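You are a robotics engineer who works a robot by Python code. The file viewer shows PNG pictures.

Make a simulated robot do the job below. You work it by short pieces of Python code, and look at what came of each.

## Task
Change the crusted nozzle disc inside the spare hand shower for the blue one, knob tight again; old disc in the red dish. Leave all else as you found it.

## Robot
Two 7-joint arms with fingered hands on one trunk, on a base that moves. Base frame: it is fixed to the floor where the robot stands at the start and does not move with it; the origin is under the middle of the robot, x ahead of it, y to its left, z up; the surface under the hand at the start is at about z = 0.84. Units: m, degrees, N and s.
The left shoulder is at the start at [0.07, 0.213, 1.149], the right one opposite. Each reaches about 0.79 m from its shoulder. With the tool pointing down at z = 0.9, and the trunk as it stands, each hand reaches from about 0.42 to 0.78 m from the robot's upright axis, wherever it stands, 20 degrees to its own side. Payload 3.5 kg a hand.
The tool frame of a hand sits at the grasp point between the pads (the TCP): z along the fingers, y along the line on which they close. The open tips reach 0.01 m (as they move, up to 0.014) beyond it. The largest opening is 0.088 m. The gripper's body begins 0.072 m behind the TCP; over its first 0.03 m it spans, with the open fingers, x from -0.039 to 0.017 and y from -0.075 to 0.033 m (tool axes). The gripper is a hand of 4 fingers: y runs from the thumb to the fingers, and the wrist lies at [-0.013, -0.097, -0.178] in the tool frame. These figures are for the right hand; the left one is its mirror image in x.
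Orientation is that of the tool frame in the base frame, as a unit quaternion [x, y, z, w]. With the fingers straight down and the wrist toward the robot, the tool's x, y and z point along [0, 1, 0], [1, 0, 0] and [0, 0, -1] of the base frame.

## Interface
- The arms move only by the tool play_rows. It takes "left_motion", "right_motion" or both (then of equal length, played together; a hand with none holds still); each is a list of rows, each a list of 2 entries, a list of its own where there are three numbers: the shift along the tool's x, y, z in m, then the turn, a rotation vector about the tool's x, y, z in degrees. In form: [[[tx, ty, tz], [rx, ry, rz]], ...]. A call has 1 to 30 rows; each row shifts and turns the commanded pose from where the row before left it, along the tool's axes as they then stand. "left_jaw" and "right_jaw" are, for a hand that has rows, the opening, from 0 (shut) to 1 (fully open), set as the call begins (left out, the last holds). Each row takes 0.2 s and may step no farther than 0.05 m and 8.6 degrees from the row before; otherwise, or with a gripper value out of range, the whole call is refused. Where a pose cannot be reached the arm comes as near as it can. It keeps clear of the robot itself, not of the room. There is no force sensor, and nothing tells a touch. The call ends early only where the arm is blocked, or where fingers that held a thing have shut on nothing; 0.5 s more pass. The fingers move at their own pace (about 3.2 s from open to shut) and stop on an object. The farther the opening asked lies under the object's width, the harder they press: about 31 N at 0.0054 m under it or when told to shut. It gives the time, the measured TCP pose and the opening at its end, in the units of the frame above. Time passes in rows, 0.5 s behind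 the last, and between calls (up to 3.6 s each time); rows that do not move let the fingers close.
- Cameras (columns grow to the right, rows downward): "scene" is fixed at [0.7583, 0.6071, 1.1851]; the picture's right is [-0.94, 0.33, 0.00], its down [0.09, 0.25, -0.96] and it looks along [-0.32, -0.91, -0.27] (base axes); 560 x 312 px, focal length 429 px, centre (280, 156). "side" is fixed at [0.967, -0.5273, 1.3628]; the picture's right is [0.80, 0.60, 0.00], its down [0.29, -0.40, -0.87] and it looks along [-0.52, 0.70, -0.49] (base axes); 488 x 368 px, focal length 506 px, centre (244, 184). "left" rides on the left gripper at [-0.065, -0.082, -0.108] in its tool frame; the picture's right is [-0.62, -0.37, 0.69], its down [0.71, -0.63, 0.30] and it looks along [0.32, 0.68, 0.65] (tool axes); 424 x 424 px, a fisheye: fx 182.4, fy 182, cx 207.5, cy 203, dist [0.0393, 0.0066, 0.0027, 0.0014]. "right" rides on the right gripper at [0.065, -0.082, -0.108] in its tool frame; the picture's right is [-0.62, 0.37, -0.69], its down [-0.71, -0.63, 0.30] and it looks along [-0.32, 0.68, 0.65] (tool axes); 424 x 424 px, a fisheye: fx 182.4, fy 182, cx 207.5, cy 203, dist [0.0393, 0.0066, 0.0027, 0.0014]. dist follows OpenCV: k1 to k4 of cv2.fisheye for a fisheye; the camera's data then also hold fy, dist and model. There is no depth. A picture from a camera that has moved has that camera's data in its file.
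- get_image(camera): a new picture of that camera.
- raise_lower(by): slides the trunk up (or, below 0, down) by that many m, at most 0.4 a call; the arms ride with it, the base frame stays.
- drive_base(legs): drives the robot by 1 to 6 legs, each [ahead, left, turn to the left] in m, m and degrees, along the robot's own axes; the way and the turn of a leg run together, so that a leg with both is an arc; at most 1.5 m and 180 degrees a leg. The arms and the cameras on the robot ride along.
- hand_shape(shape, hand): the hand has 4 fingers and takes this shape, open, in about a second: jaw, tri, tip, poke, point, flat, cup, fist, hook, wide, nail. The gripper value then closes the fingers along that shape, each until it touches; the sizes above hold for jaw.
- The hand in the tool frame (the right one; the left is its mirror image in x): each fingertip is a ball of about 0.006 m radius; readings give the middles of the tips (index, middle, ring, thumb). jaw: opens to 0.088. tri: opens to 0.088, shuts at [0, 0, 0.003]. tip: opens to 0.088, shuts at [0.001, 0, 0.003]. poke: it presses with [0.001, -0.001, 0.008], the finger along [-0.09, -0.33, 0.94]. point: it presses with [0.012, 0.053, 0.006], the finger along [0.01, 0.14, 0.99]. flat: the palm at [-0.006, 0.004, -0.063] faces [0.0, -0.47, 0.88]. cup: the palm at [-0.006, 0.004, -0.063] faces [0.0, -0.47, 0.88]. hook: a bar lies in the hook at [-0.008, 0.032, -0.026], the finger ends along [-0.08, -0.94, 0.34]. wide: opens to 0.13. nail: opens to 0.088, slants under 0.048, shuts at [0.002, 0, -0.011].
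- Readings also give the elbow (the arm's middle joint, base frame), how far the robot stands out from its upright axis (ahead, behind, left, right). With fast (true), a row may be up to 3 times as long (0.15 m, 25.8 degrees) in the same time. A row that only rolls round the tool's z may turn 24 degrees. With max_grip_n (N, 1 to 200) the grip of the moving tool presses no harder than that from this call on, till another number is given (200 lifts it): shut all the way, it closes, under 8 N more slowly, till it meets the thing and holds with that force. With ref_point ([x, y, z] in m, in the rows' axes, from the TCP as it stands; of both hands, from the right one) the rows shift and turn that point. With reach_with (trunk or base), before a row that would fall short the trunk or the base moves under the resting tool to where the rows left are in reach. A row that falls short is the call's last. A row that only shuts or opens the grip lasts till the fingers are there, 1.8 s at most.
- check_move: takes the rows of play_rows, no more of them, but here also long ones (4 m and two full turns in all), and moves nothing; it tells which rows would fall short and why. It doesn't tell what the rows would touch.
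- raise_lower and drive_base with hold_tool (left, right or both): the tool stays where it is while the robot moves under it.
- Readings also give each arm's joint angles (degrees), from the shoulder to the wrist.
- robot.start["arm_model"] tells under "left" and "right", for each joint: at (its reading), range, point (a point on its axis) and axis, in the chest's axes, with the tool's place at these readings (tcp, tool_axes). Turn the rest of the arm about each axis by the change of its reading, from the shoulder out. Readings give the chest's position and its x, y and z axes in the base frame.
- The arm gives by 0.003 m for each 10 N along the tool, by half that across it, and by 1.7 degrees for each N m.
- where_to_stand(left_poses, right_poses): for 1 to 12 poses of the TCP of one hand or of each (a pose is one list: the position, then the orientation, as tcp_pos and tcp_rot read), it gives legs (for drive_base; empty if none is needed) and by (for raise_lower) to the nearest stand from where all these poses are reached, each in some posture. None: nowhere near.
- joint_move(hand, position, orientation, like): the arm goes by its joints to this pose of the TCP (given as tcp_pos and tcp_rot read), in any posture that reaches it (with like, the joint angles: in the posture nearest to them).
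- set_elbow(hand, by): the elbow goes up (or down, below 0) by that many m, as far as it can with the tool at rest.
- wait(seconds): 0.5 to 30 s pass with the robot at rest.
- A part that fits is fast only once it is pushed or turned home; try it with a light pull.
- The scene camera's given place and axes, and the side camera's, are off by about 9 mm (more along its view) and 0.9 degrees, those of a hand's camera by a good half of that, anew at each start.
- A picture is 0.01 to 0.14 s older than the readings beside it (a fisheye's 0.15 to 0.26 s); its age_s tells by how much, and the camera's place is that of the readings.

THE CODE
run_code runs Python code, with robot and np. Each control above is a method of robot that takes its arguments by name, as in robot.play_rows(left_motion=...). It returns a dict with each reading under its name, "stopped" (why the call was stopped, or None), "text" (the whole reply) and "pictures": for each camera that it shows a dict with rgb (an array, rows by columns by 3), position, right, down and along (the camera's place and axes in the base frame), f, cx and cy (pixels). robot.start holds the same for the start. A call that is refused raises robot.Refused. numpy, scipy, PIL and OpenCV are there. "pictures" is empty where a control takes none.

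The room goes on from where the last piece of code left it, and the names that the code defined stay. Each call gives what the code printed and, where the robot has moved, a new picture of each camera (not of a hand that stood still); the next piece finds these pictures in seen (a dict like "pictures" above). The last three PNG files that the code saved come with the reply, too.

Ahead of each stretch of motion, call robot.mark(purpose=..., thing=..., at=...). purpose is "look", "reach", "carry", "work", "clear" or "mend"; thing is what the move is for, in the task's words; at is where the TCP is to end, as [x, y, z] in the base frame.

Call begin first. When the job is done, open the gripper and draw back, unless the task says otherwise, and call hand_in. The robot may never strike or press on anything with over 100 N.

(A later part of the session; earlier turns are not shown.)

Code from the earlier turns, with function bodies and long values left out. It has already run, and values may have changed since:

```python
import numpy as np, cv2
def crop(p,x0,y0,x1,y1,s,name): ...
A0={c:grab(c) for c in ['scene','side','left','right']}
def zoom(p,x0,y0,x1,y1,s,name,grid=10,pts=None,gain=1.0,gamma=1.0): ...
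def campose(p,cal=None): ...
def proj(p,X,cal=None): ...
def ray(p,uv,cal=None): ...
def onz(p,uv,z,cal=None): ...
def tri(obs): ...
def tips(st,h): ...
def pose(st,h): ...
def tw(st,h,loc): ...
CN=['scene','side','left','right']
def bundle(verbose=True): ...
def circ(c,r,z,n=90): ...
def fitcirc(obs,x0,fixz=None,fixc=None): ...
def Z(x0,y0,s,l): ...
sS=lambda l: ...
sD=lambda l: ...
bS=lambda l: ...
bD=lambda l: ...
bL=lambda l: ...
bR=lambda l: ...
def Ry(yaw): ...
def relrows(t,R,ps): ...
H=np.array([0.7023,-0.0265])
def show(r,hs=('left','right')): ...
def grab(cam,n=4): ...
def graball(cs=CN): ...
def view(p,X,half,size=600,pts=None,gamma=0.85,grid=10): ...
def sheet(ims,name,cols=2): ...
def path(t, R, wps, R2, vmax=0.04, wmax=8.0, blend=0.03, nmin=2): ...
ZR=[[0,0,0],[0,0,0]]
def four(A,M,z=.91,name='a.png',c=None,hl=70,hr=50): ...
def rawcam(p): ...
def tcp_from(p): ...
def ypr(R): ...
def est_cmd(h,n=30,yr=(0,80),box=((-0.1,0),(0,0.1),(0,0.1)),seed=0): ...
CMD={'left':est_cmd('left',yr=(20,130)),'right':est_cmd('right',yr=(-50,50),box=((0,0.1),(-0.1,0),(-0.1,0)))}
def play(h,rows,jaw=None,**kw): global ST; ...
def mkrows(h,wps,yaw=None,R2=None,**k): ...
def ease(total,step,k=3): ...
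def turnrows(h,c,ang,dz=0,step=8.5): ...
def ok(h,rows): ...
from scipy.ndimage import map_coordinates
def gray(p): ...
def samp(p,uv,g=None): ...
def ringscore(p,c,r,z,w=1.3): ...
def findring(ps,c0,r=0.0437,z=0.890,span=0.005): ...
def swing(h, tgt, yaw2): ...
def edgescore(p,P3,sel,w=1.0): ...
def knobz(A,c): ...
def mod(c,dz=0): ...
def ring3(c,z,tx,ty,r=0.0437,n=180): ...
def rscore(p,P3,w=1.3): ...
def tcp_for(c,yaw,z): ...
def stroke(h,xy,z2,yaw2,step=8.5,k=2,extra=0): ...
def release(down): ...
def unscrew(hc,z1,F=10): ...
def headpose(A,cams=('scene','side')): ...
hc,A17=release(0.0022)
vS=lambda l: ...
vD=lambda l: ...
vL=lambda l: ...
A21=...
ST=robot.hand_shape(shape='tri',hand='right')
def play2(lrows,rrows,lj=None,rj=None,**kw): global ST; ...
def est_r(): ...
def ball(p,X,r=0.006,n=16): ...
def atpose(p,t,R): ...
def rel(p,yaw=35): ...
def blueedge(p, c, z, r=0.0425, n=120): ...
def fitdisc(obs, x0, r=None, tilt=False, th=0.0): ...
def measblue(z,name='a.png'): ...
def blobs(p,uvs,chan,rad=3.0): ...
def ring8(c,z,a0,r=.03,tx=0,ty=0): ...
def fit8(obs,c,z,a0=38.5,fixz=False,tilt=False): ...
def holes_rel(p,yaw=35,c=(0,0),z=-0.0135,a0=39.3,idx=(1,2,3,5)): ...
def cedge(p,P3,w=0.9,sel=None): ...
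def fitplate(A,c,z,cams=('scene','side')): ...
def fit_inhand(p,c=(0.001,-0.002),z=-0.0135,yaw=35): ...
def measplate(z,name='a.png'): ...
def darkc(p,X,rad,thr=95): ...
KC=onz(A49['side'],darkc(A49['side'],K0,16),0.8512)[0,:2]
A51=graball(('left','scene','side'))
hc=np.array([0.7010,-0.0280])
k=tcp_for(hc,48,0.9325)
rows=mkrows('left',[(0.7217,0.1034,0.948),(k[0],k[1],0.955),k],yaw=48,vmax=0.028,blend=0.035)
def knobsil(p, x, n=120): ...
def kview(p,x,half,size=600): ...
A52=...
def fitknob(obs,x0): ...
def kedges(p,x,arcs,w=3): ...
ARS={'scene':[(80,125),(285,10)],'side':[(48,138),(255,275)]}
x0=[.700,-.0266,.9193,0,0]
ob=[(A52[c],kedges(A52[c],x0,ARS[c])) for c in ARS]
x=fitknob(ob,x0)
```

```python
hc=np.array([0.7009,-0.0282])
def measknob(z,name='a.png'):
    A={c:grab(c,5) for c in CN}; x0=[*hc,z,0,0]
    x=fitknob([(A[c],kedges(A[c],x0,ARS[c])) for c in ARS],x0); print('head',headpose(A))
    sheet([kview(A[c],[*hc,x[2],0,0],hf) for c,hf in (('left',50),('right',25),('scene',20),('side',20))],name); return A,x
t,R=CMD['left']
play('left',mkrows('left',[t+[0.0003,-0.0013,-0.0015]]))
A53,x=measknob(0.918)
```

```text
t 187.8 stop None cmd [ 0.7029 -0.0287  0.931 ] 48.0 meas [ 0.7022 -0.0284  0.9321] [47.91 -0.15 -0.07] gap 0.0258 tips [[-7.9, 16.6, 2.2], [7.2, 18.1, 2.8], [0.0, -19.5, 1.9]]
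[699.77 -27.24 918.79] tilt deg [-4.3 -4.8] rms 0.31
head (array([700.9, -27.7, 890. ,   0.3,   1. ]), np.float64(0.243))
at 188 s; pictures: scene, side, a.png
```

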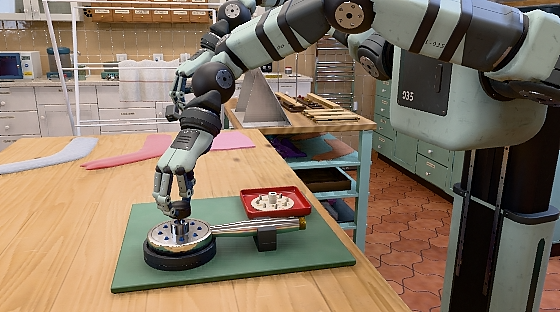

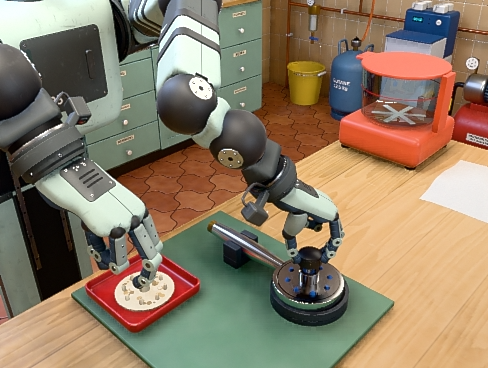

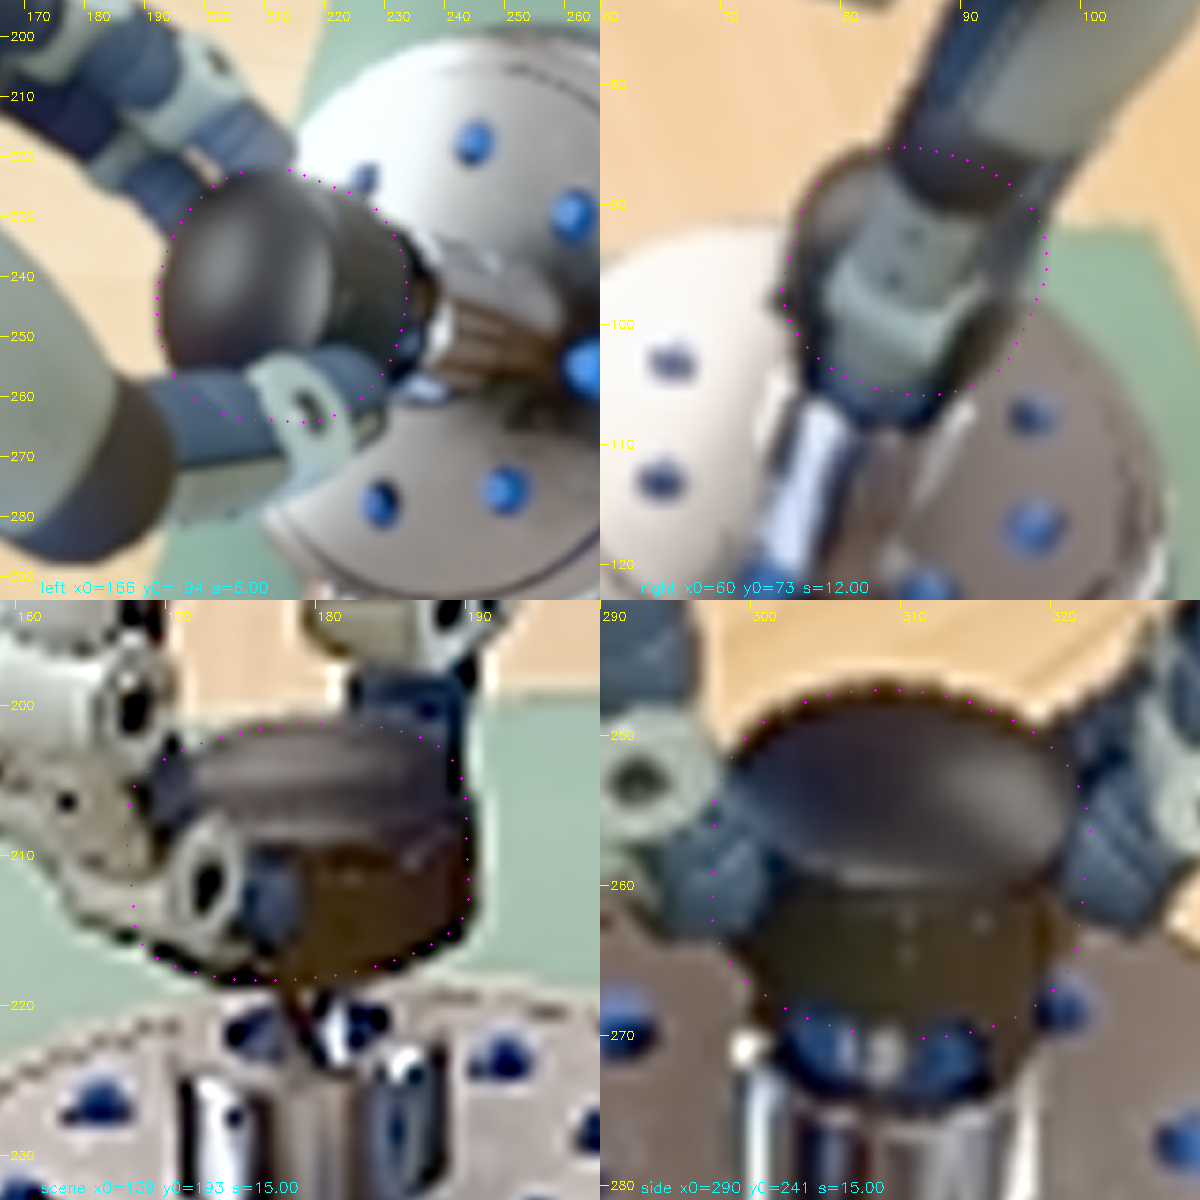

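```python
t,R=CMD['left']
play('left',mkrows('left',[t+[0.0006,-0.0003,-0.001],t+[0.0006,-0.0003,-0.008]],vmax=0.002,blend=0.0005))
A54,x=measknob(0.9112)
```

```text
t 189.5 stop None cmd [ 0.7035 -0.029   0.923 ] 48.0 meas [ 0.7035 -0.0288  0.9231] [47.91 -0.11  0.04] gap 0.0254 tips [[-8.1, 17.0, 2.5], [7.2, 18.5, 2.4], [-2.0, -20.0, 2.0]]
[699.67 -27.29 910.75] tilt deg [-22.4 -11.3] rms 0.64
head (array([701. , -27.3, 890.1,   0.2,   0.6]), np.float64(0.215))
at 190 s; pictures: scene, left, side, a.png
```

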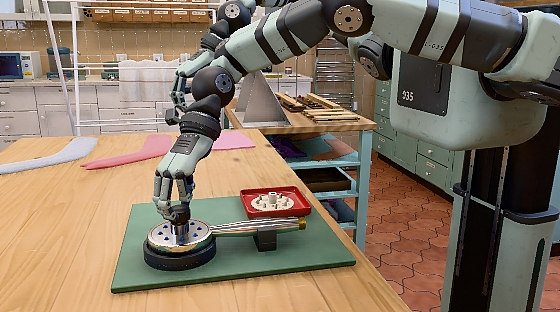

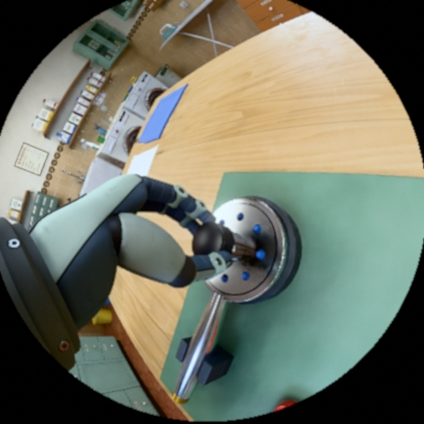

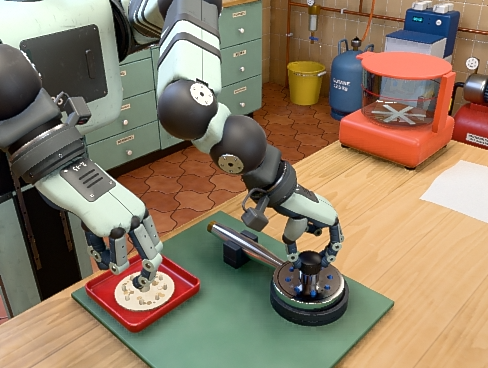

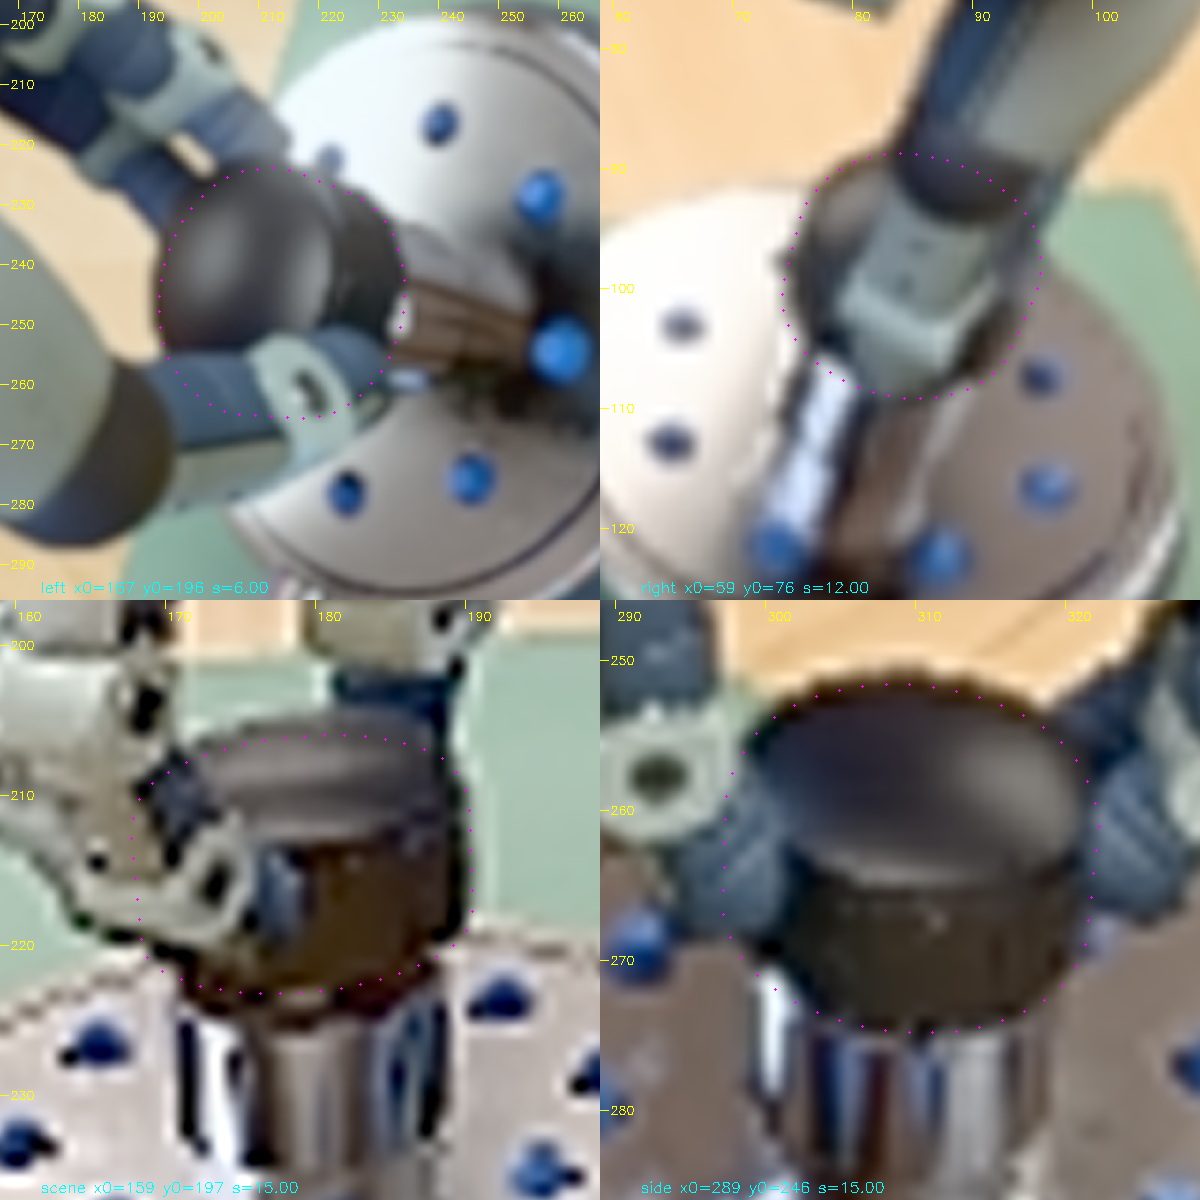

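```python
INH=np.array([0.001,-0.0012,0]); HL=np.array([0.7015,-0.0277])
def screwrows(xy,dz,yaw2,press=0,step=8.5):
    t,R=CMD['left']; y1=ypr(R)[0]; ps=[]; c0=(t+R@INH)[:2]
    for u in np.cumsum(ease(yaw2-y1,step,k=2)):
        v=min(1,u*2); y=y1+(yaw2-y1)*u; ps.append((tcp_for(c0+(np.array(xy)-c0)*v,y,t[2]+dz*u-press*min(1,u*8)),Ry(y)))
    return relrows(t,R,ps)
def ktop(A,c):
    out=[]
    for cam,z0,sel in (('scene',0.921,lambda n:(n[:,1]<-0.93)),('side',0.921,lambda n:n[:,1]<-0.8),('side',0.907,lambda n:n[:,1]>0.9)):
        zs=z0+np.arange(-0.003,0.008,0.0001); s=[edgescore(A[cam],circ(c,0.0165,z,120),sel) for z in zs]; out.append(zs[np.argmax(s)])
    return np.round((np.array(out)-[0.922,0.9215,0.9069])*1000,1)
print('ref',ktop(A0,(.7024,-.0264)),'now',ktop(A54,hc))
rows=screwrows(HL,-0.0004,-125,press=0.0013)
if ok('left',rows):
    robot.mark(purpose='work',thing='knob of the hand shower',at=[*HL,0.921])
    play('left',rows)
    A55=graball(); hp=headpose(A55); print(hp); c=hp[0][:2]/1000; print(ktop(A55,c)); four(A55,mod(c,0.0035))
    CMD['left']=est_cmd('left',n=14,yr=(20,130))
```

```text
ref [0. 0. 0.] now [5.2 5.1 3.3]
t 194.3 stop None cmd [ 0.7    -0.0281  0.9213] -125.0 meas [ 0.6997 -0.026   0.9217] [-125.28   -0.11    0.03] gap 0.0261 tips [[-8.0, 15.6, 3.2], [7.2, 18.5, 2.4], [1.1, -20.4, 2.5]]
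(array([702.3, -25.5, 890.1,   0.2,   1.4]), np.float64(0.22))
[-1.5 -2.7  1.4]
left 14 [ 0.6994 -0.0274  0.9215] [-125.01    0.01   -0.11] rms 0.9562600991344696 
 [[-0.0079  0.0159  0.0028]
 [ 0.008   0.018   0.003 ]
 [ 0.0223 -0.0039 -0.0562]
 [ 0.0011 -0.02    0.0018]]
at 194 s; pictures: scene, left, side, a.png
```

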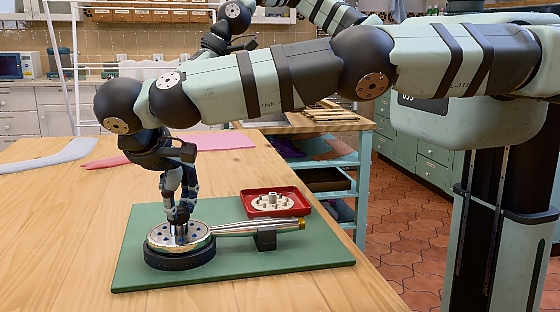

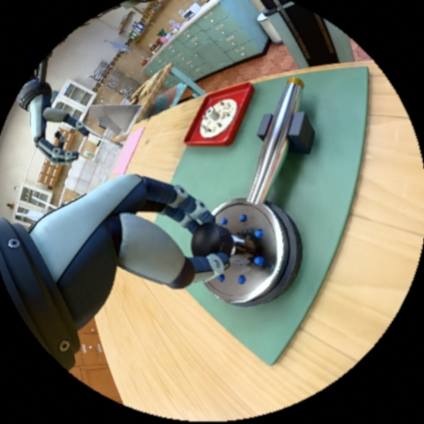

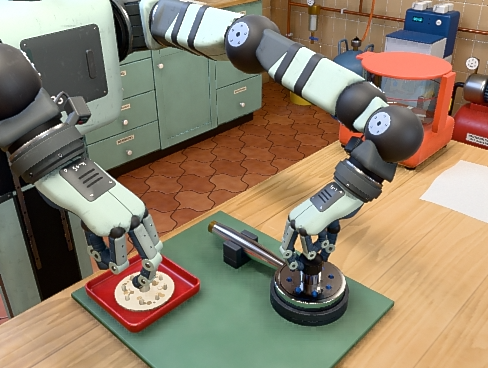

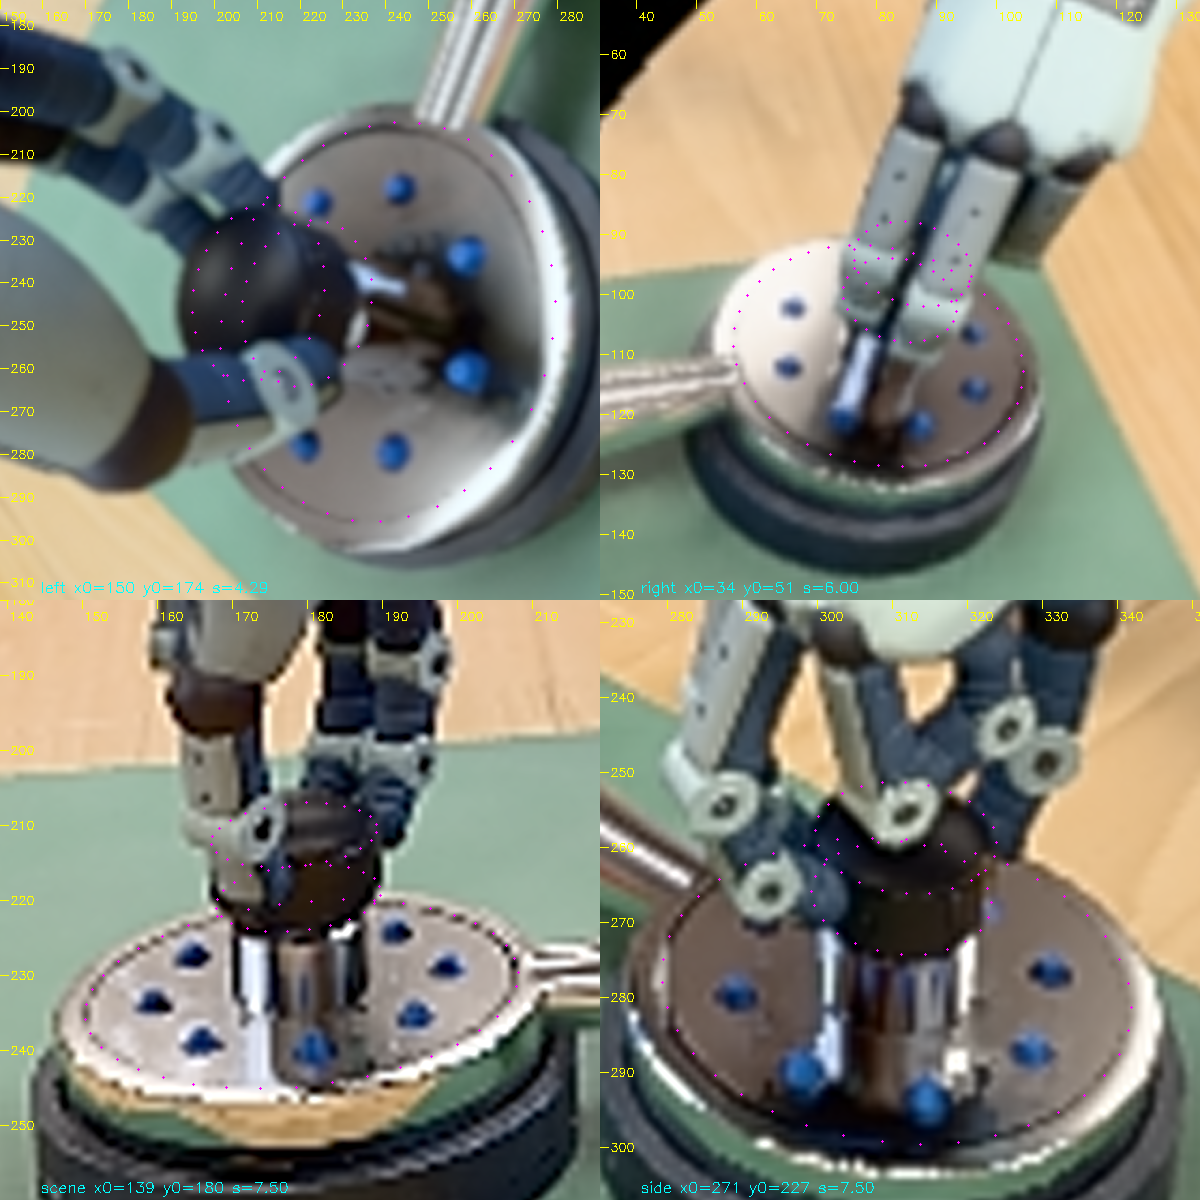

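```python
def headxy(A): return findring([A['scene'],A['side']],H,z=0.8897)[0]
def back(z,name='a.png'):
    robot.mark(purpose='reach',thing='knob of the hand shower',at=[*HL,z])
    play('left',[ZR],jaw=0.48)
    c=headxy(graball(('scene','side')))
    rows=swing('left',tcp_for(c+[0.0006,-0.0003],48,z),48)
    if not ok('left',rows): return None,None
    play('left',rows)
    A={k:grab(k,6) for k in CN}; c2=headxy(A); print('head',c,c2,headpose(A),'rise',ktop(A,c2)); 
    four(A,mod(c2,0),name=name); return A,c2
A56,c=back(0.9208)
sheet([view(A[k],[*cc,.907],22,400) for k in ('scene','side') for A,cc in ((A17,(.7012,-.0291)),(A54,hc),(A56,c))],'b.png',3)
```

```text
t 196.5 stop None cmd [ 0.6994 -0.0274  0.9215] -125.01 meas [ 0.7002 -0.0269  0.9216] [-125.02   -0.11    0.03] gap 0.0421 tips [[-7.9, 25.6, 2.7], [7.7, 27.6, 2.8], [0.3, -28.4, 2.0]]
t 199.7 stop None cmd [ 0.7043 -0.0263  0.9208] 48.0 meas [ 0.7052 -0.0274  0.9217] [48.06  0.11 -0.04] gap 0.0424 tips [[-8.4, 26.6, 3.4], [7.7, 27.6, 2.8], [0.3, -28.4, 2.0]]
head [ 0.7022 -0.0262] [ 0.7022 -0.0263] (array([702.3, -25.8, 889.9,   0. ,   0.6]), np.float64(0.199)) rise [4.5 3.7 3. ]
at 200 s; pictures: scene, left, side, a.png, b.png
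```

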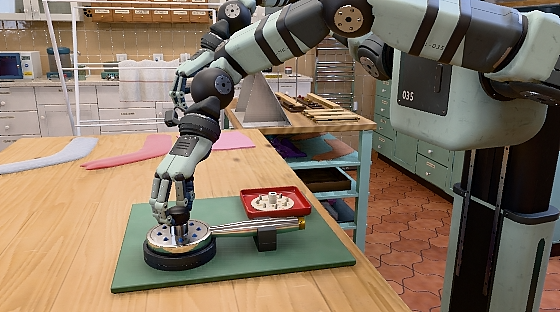

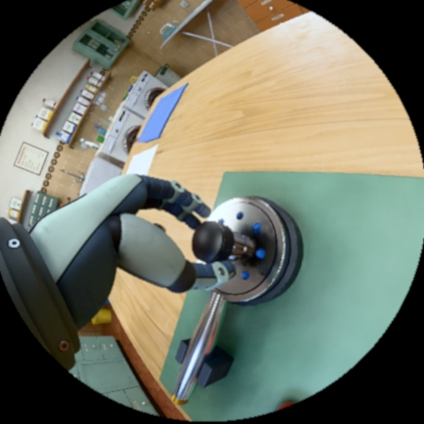

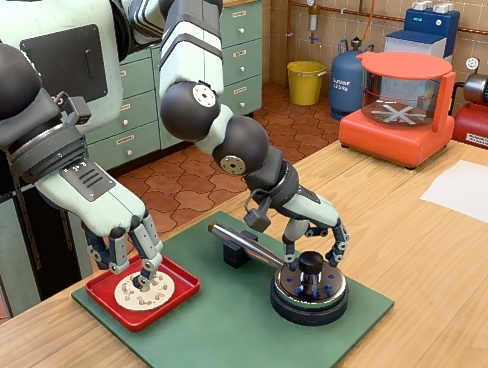

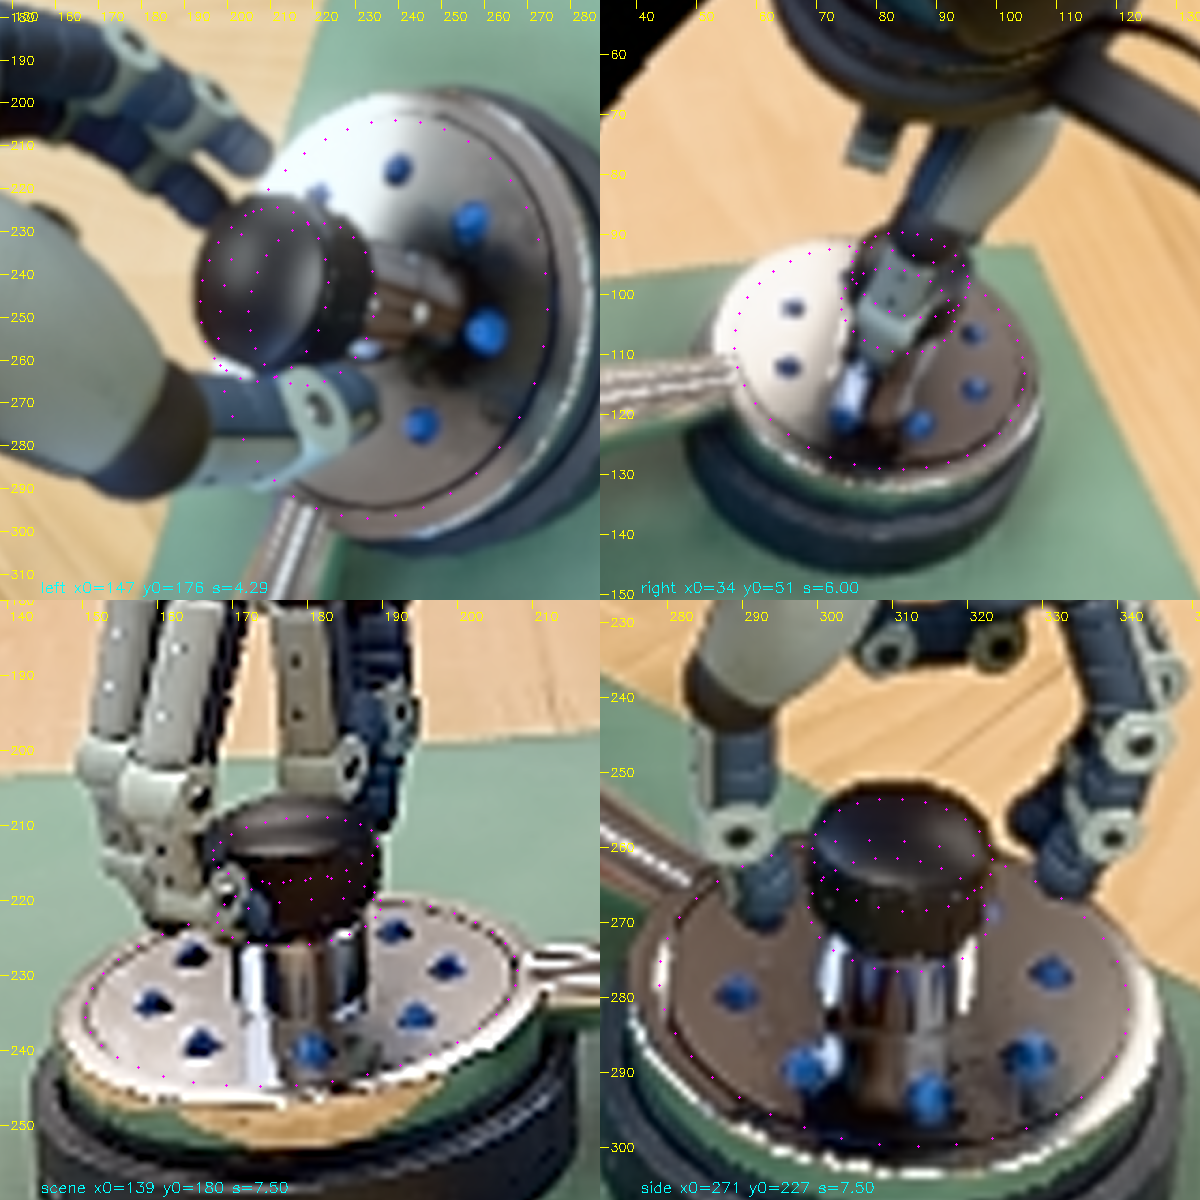

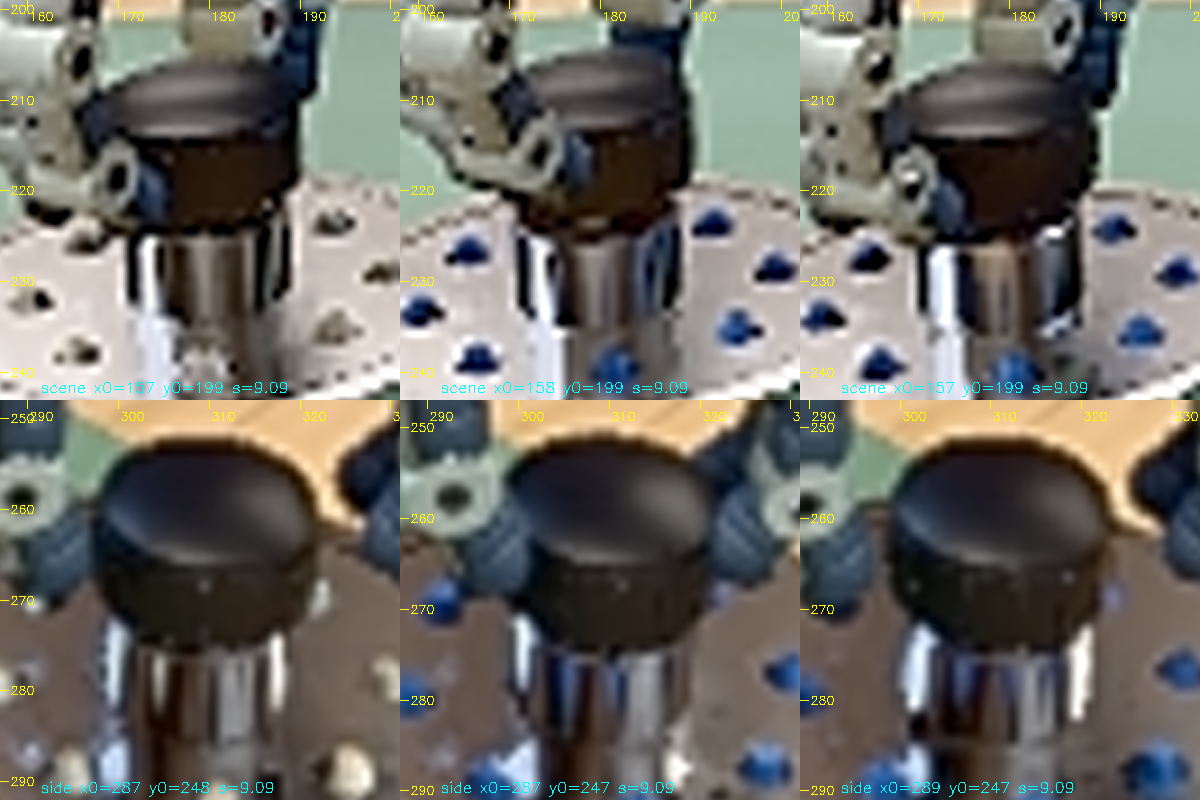

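```python
HL=np.array([0.7017,-0.0277])
def back(z,name='a.png'):
    robot.mark(purpose='reach',thing='knob of the hand shower',at=[*HL,z])
    play('left',[ZR],jaw=0.48)
    c=headxy(graball(('scene','side')))
    CMD['left']=est_q(yr=(20,130))
    rows=swing('left',tcp_for(c,48,z),48)
    if not ok('left',rows): return None,None
    play('left',rows)
    A={k:grab(k,6) for k in CN}; c2=headxy(A); print('head',c,c2,'RISE',ktop(A,c2)); 
    four(A,mod(c2,0),name=name); return A,c2
import io,contextlib
def est_q(yr):
    with contextlib.redirect_stdout(io.StringIO()): return est_cmd('left',n=14,yr=yr)
def screw(F=10,yaw2=-125,press=0.0006):
    play('left',[ZR],jaw=0.0,max_grip_n=F)
    rows=screwrows(HL,-0.0005*(48-yaw2)/173,yaw2,press=press)
    if not ok('left',rows): return False
    robot.mark(purpose='work',thing='knob of the hand shower',at=[*HL,float(CMD['left'][0][2])-0.001])
    play('left',rows)
    A=graball(); hp=headpose(A); print('end of stroke',hp); four(A,None,name='b.png')
    return ST['left_finger_gap']>0.021 and abs(hp[0][3])<2.2 and abs(hp[0][4]-0.5)<2.2 and not ST['stopped']
NS=1; z=0.9208
for i in range(2):
    good=screw(); NS+=1; z-=0.0005
    if not good: break
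    A57,c=back(z)
    if A57 is None: break
print(NS)
```

```text
t 201.6 stop None cmd [ 0.7043 -0.0263  0.9208] 48.0 meas [ 0.7054 -0.0275  0.9219] [48.06  0.11 -0.04] gap 0.0254 tips [[-7.3, 16.0, 2.8], [8.4, 17.0, 2.5], [-0.1, -21.2, 2.2]]
t 206.9 stop None cmd [ 0.7002 -0.0281  0.9197] -125.0 meas [ 0.7005 -0.0273  0.9205] [-124.8    -0.18   -0.18] gap 0.0245 tips [[-8.3, 15.3, 4.4], [8.4, 17.0, 2.5], [0.4, -22.0, 1.8]]
end of stroke (array([703.1, -24.9, 890.1,  -0. ,   1.1]), np.float64(0.206))
t 208.5 stop None cmd [ 0.7002 -0.0281  0.9197] -125.0 meas [ 0.7006 -0.0275  0.9205] [-124.8    -0.14   -0.08] gap 0.0423 tips [[-7.0, 27.1, 4.0], [7.8, 26.9, 2.7], [0.1, -28.3, 3.2]]
t 211.1 stop None cmd [ 0.7046 -0.0256  0.9203] 48.0 meas [ 0.703  -0.0262  0.9186] [47.91 -0.17  0.19] gap 0.0423 tips [[-7.0, 27.1, 4.0], [7.8, 26.9, 2.7], [0.1, -28.3, 3.2]]
head [ 0.703  -0.0259] [ 0.7031 -0.026 ] RISE [3.6 3.3 2.1]
t 213.3 stop None cmd [ 0.7046 -0.0256  0.9203] 48.0 meas [ 0.7037 -0.0265  0.9193] [47.91 -0.13  0.3 ] gap 0.0244 tips [[-8.3, 17.2, 4.4], [7.7, 17.4, 3.6], [-0.4, -22.0, 3.0]]
t 218.2 stop None cmd [ 0.7002 -0.0281  0.9192] -125.0 meas [ 0.7027 -0.0287  0.92  ] [-125.17   -0.25   -0.04] gap 0.0243 tips [[-6.2, 18.6, 3.5], [6.5, 16.7, 2.6], [0.5, -20.6, 3.1]]
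end of stroke (array([701.2, -25.8, 890.1,   0.4,   1. ]), np.float64(0.223))
t 220.3 stop None cmd [ 0.7002 -0.0281  0.9192] -125.0 meas [ 0.7015 -0.0273  0.9192] [-125.17   -0.25   -0.04] gap 0.0419 tips [[-7.0, 26.8, 3.8], [7.0, 27.1, 3.6], [0.0, -28.0, 3.2]]
t 223.2 stop None cmd [ 0.7026 -0.0265  0.9198] 48.0 meas [ 0.7016 -0.0251  0.919 ] [47.91 -0.21  0.08] gap 0.0419 tips [[-7.0, 26.8, 3.8], [7.0, 27.1, 3.6], [0.0, -28.0, 3.2]]
head [ 0.701  -0.0267] [ 0.7011 -0.0267] RISE [3.  2.8 1.9]
3
at 223 s; pictures: scene, side, b.png, a.png
```

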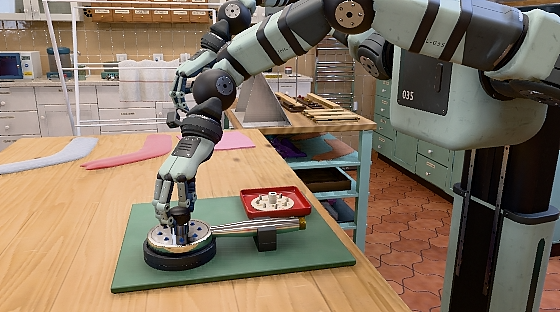

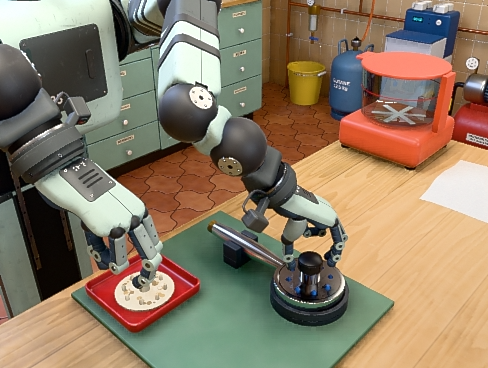

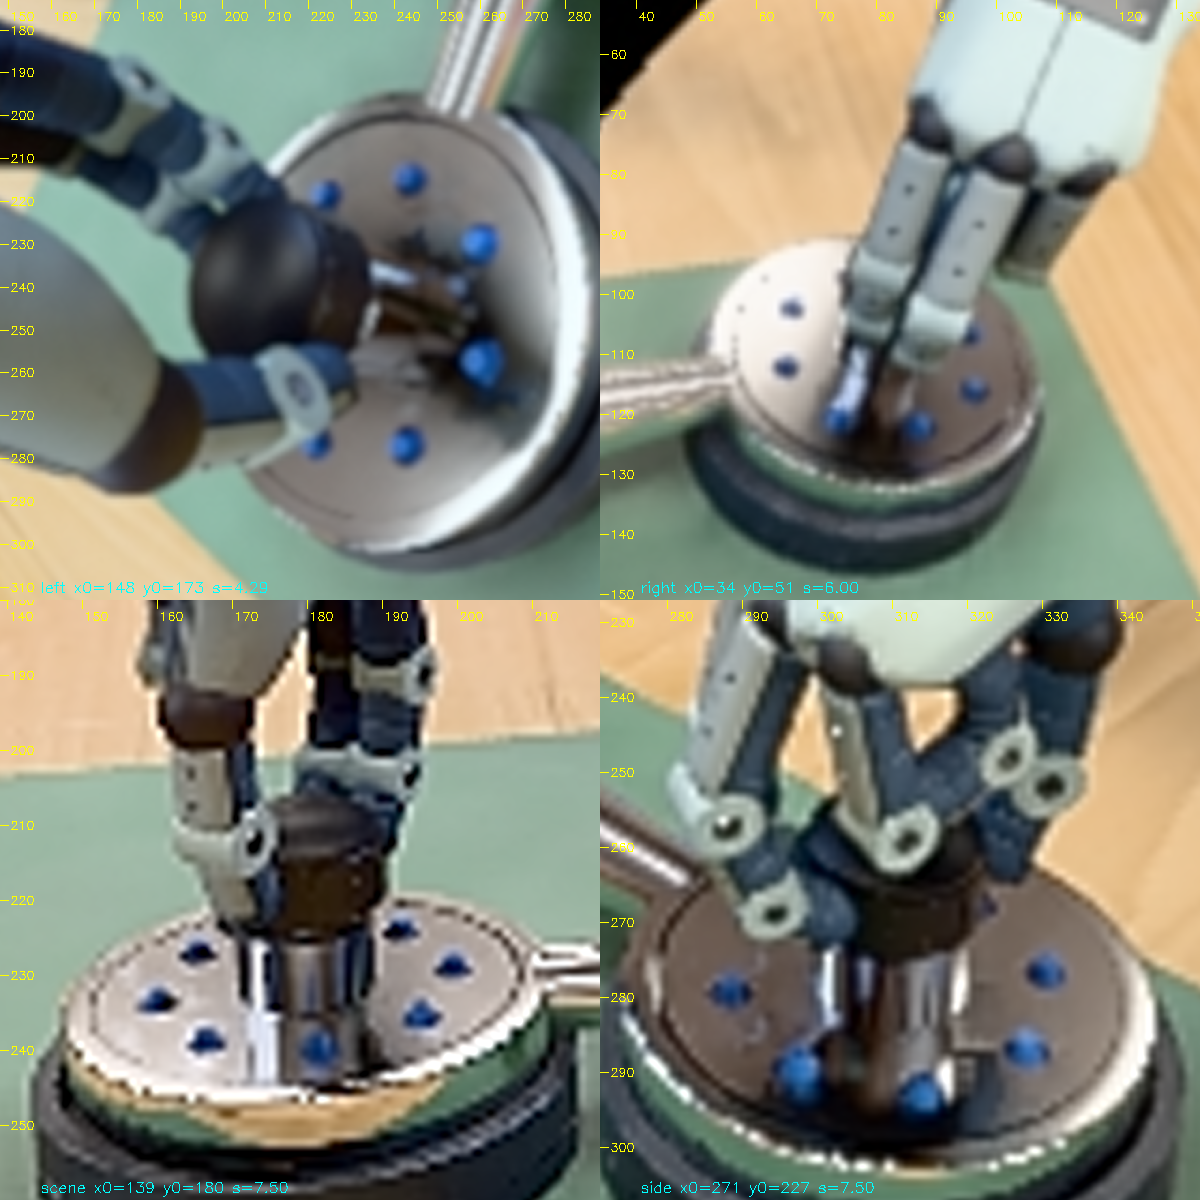

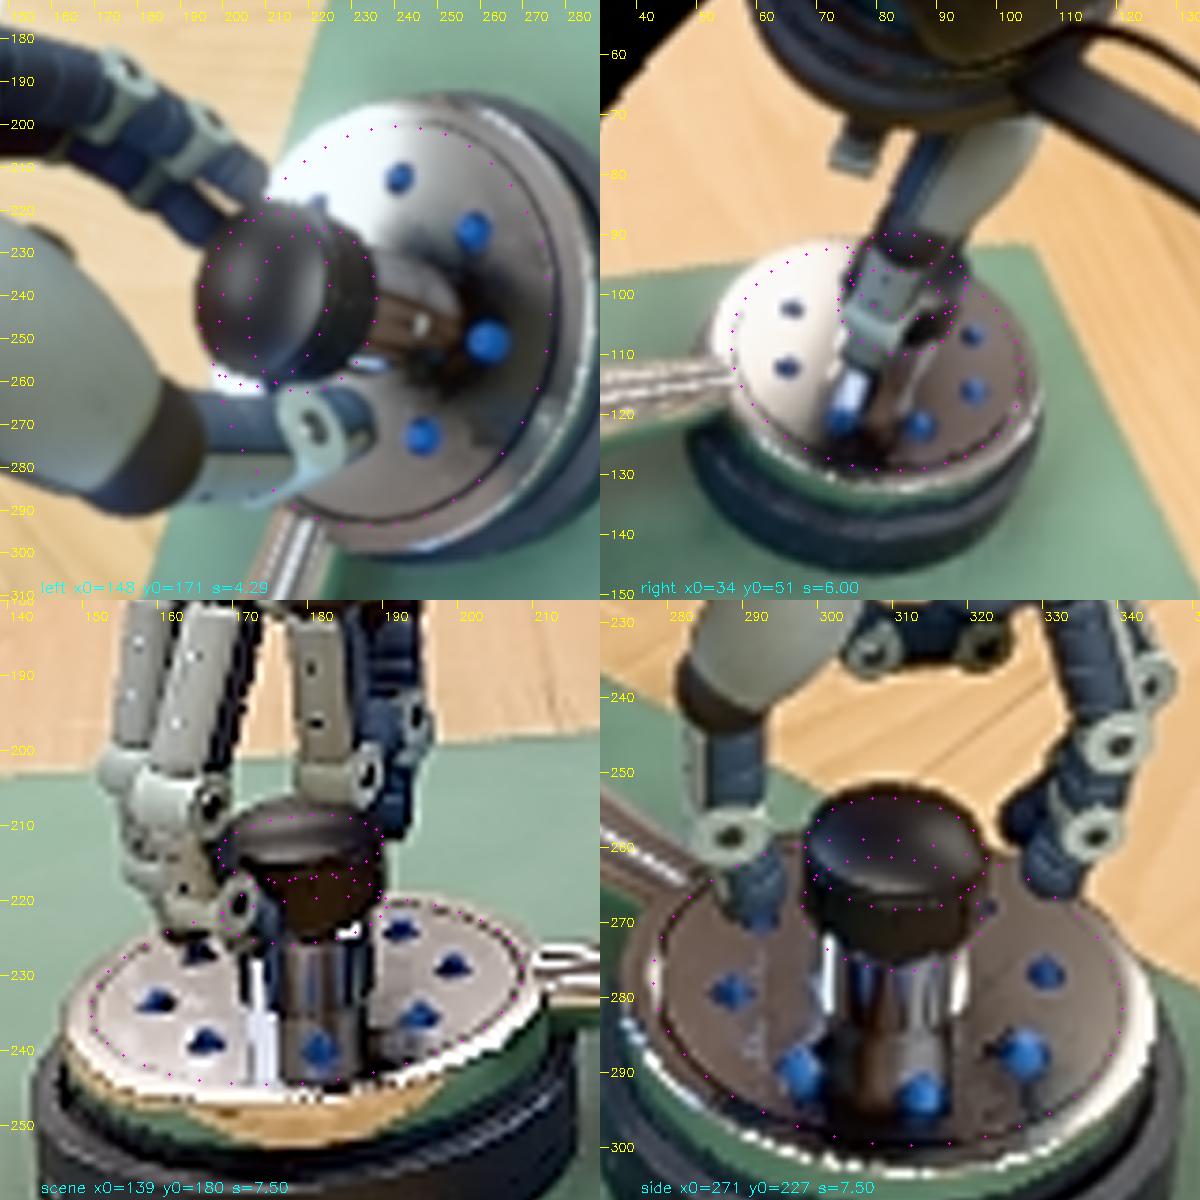

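```python
INH=np.array([0.0015,-0.0013,0])
for i in range(4):
    good=screw(press=0.0003); NS+=1; z-=0.00055
    if not good: break
    A58,c=back(z)
    if A58 is None: break
print(NS)
```

```text
t 224.7 stop None cmd [ 0.7026 -0.0265  0.9198] 48.0 meas [ 0.7014 -0.0253  0.9192] [47.91 -0.21  0.08] gap 0.0227 tips [[-7.7, 16.7, 4.2], [7.7, 17.0, 3.4], [-0.7, -21.0, 2.9]]
t 230.1 stop None cmd [ 0.6997 -0.0279  0.919 ] -125.0 meas [ 0.6987 -0.0276  0.9184] [-124.66   -0.29   -0.15] gap 0.0226 tips [[-7.7, 16.7, 4.2], [7.1, 17.3, 2.8], [0.7, -21.2, 3.3]]
end of stroke (array([699.3, -25.6, 890. ,   0.3,  -0.2]), np.float64(0.22))
t 231.6 stop None cmd [ 0.6997 -0.0279  0.919 ] -125.0 meas [ 0.6985 -0.0271  0.9184] [-124.69   -0.29   -0.15] gap 0.0416 tips [[-7.4, 27.9, 4.3], [7.1, 26.9, 4.3], [0.6, -28.0, 4.0]]
t 234.4 stop None cmd [ 0.7014 -0.0261  0.9193] 48.0 meas [ 0.7017 -0.0271  0.9188] [48.42 -0.04 -0.11] gap 0.042 tips [[-7.4, 27.9, 4.3], [7.1, 26.9, 4.3], [0.6, -28.0, 4.0]]
head [ 0.6994 -0.026 ] [ 0.6994 -0.0261] RISE [2.7 2.  2. ]
t 236.5 stop None cmd [ 0.7014 -0.0261  0.9193] 48.0 meas [ 0.7018 -0.027   0.9188] [48.16  0.    0.  ] gap 0.0245 tips [[-8.1, 17.4, 4.1], [8.0, 17.0, 3.4], [-0.1, -21.4, 3.1]]
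t 242.1 stop None cmd [ 0.6997 -0.0279  0.9185] -125.0 meas [ 0.6998 -0.0274  0.9177] [-124.8    -0.07   -0.22] gap 0.024 tips [[-7.3, 16.5, 4.1], [7.1, 17.3, 3.9], [-0.1, -22.3, 2.3]]
end of stroke (array([701.2, -25.2, 889.6,   0.1,   0.7]), np.float64(0.221))
t 243.6 stop None cmd [ 0.6997 -0.0279  0.9185] -125.0 meas [ 0.6987 -0.0279  0.9171] [-125.06   -0.03   -0.11] gap 0.0428 tips [[-7.3, 26.8, 4.3], [7.0, 27.0, 3.6], [-0.5, -27.5, 1.8]]
t 246.2 stop None cmd [ 0.7032 -0.0255  0.9187] 48.0 meas [ 0.7016 -0.026   0.9185] [48.06  0.    0.  ] gap 0.0433 tips [[-7.3, 26.8, 4.3], [7.8, 26.9, 2.4], [-0.5, -27.5, 1.8]]
head [ 0.7012 -0.0255] [ 0.7012 -0.0256] RISE [2.2 1.9 1.4]
t 248.3 stop None cmd [ 0.7032 -0.0255  0.9187] 48.0 meas [ 0.702  -0.0258  0.9188] [47.8   0.15  0.07] gap 0.0266 tips [[-7.1, 18.4, 3.6], [6.3, 18.3, 2.8], [-0.1, -21.6, 2.0]]
t 253.6 stop None cmd [ 0.6997 -0.0279  0.9179] -125.0 meas [ 0.7004 -0.0279  0.9192] [-124.66    0.15   -0.29] gap 0.0256 tips [[-7.6, 19.1, 4.4], [6.3, 18.3, 2.8], [-0.1, -21.6, 2.0]]
end of stroke (array([700.4, -26.7, 890.4,   0.7,   0.8]), np.float64(0.232))
t 255.0 stop None cmd [ 0.6997 -0.0279  0.9179] -125.0 meas [ 0.7    -0.0276  0.9194] [-124.66    0.15   -0.29] gap 0.0419 tips [[-7.9, 27.2, 3.7], [7.3, 27.1, 4.1], [0.1, -27.6, 3.5]]
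t 258.1 stop None cmd [ 0.7025 -0.0262  0.9181] 48.0 meas [ 0.7027 -0.0265  0.9179] [48.16  0.3   0.13] gap 0.042 tips [[-7.9, 27.2, 3.7], [7.3, 27.1, 4.1], [0.1, -27.6, 3.5]]
head [ 0.7005 -0.0261] [ 0.7006 -0.0263] RISE [1.  0.9 0.8]
t 259.8 stop None cmd [ 0.7025 -0.0262  0.9181] 48.0 meas [ 0.7027 -0.0263  0.918 ] [48.16  0.26  0.03] gap 0.0226 tips [[-7.0, 15.4, 4.1], [5.9, 15.9, 3.5], [-0.4, -22.7, 2.9]]
t 264.7 stop None cmd [ 0.6997 -0.0279  0.9173] -125.0 meas [ 0.7025 -0.0291  0.9169] [-124.91   -0.14   -0.07] gap 0.0217 tips [[-7.1, 15.2, 3.9], [5.9, 15.9, 3.5], [0.1, -21.2, 2.3]]
end of stroke (array([704.1, -26.6, 890. ,   0. ,   0.8]), np.float64(0.214))
t 266.6 stop None cmd [ 0.6997 -0.0279  0.9173] -125.0 meas [ 0.7017 -0.0287  0.9171] [-124.8    -0.1    -0.33] gap 0.0423 tips [[-7.8, 26.8, 4.5], [6.8, 26.8, 3.3], [-0.6, -27.7, 2.3]]
t 269.4 stop None cmd [ 0.706  -0.0273  0.9176] 48.0 meas [ 0.7062 -0.0288  0.9172] [48.42  0.15  0.07] gap 0.0423 tips [[-7.8, 26.8, 4.5], [6.8, 26.8, 3.3], [-0.6, -27.7, 2.3]]
head [ 0.7041 -0.0273] [ 0.704  -0.0274] RISE [0.8 0.6 0.2]
7
at 269 s; pictures: scene, left, side, b.png, a.png
```

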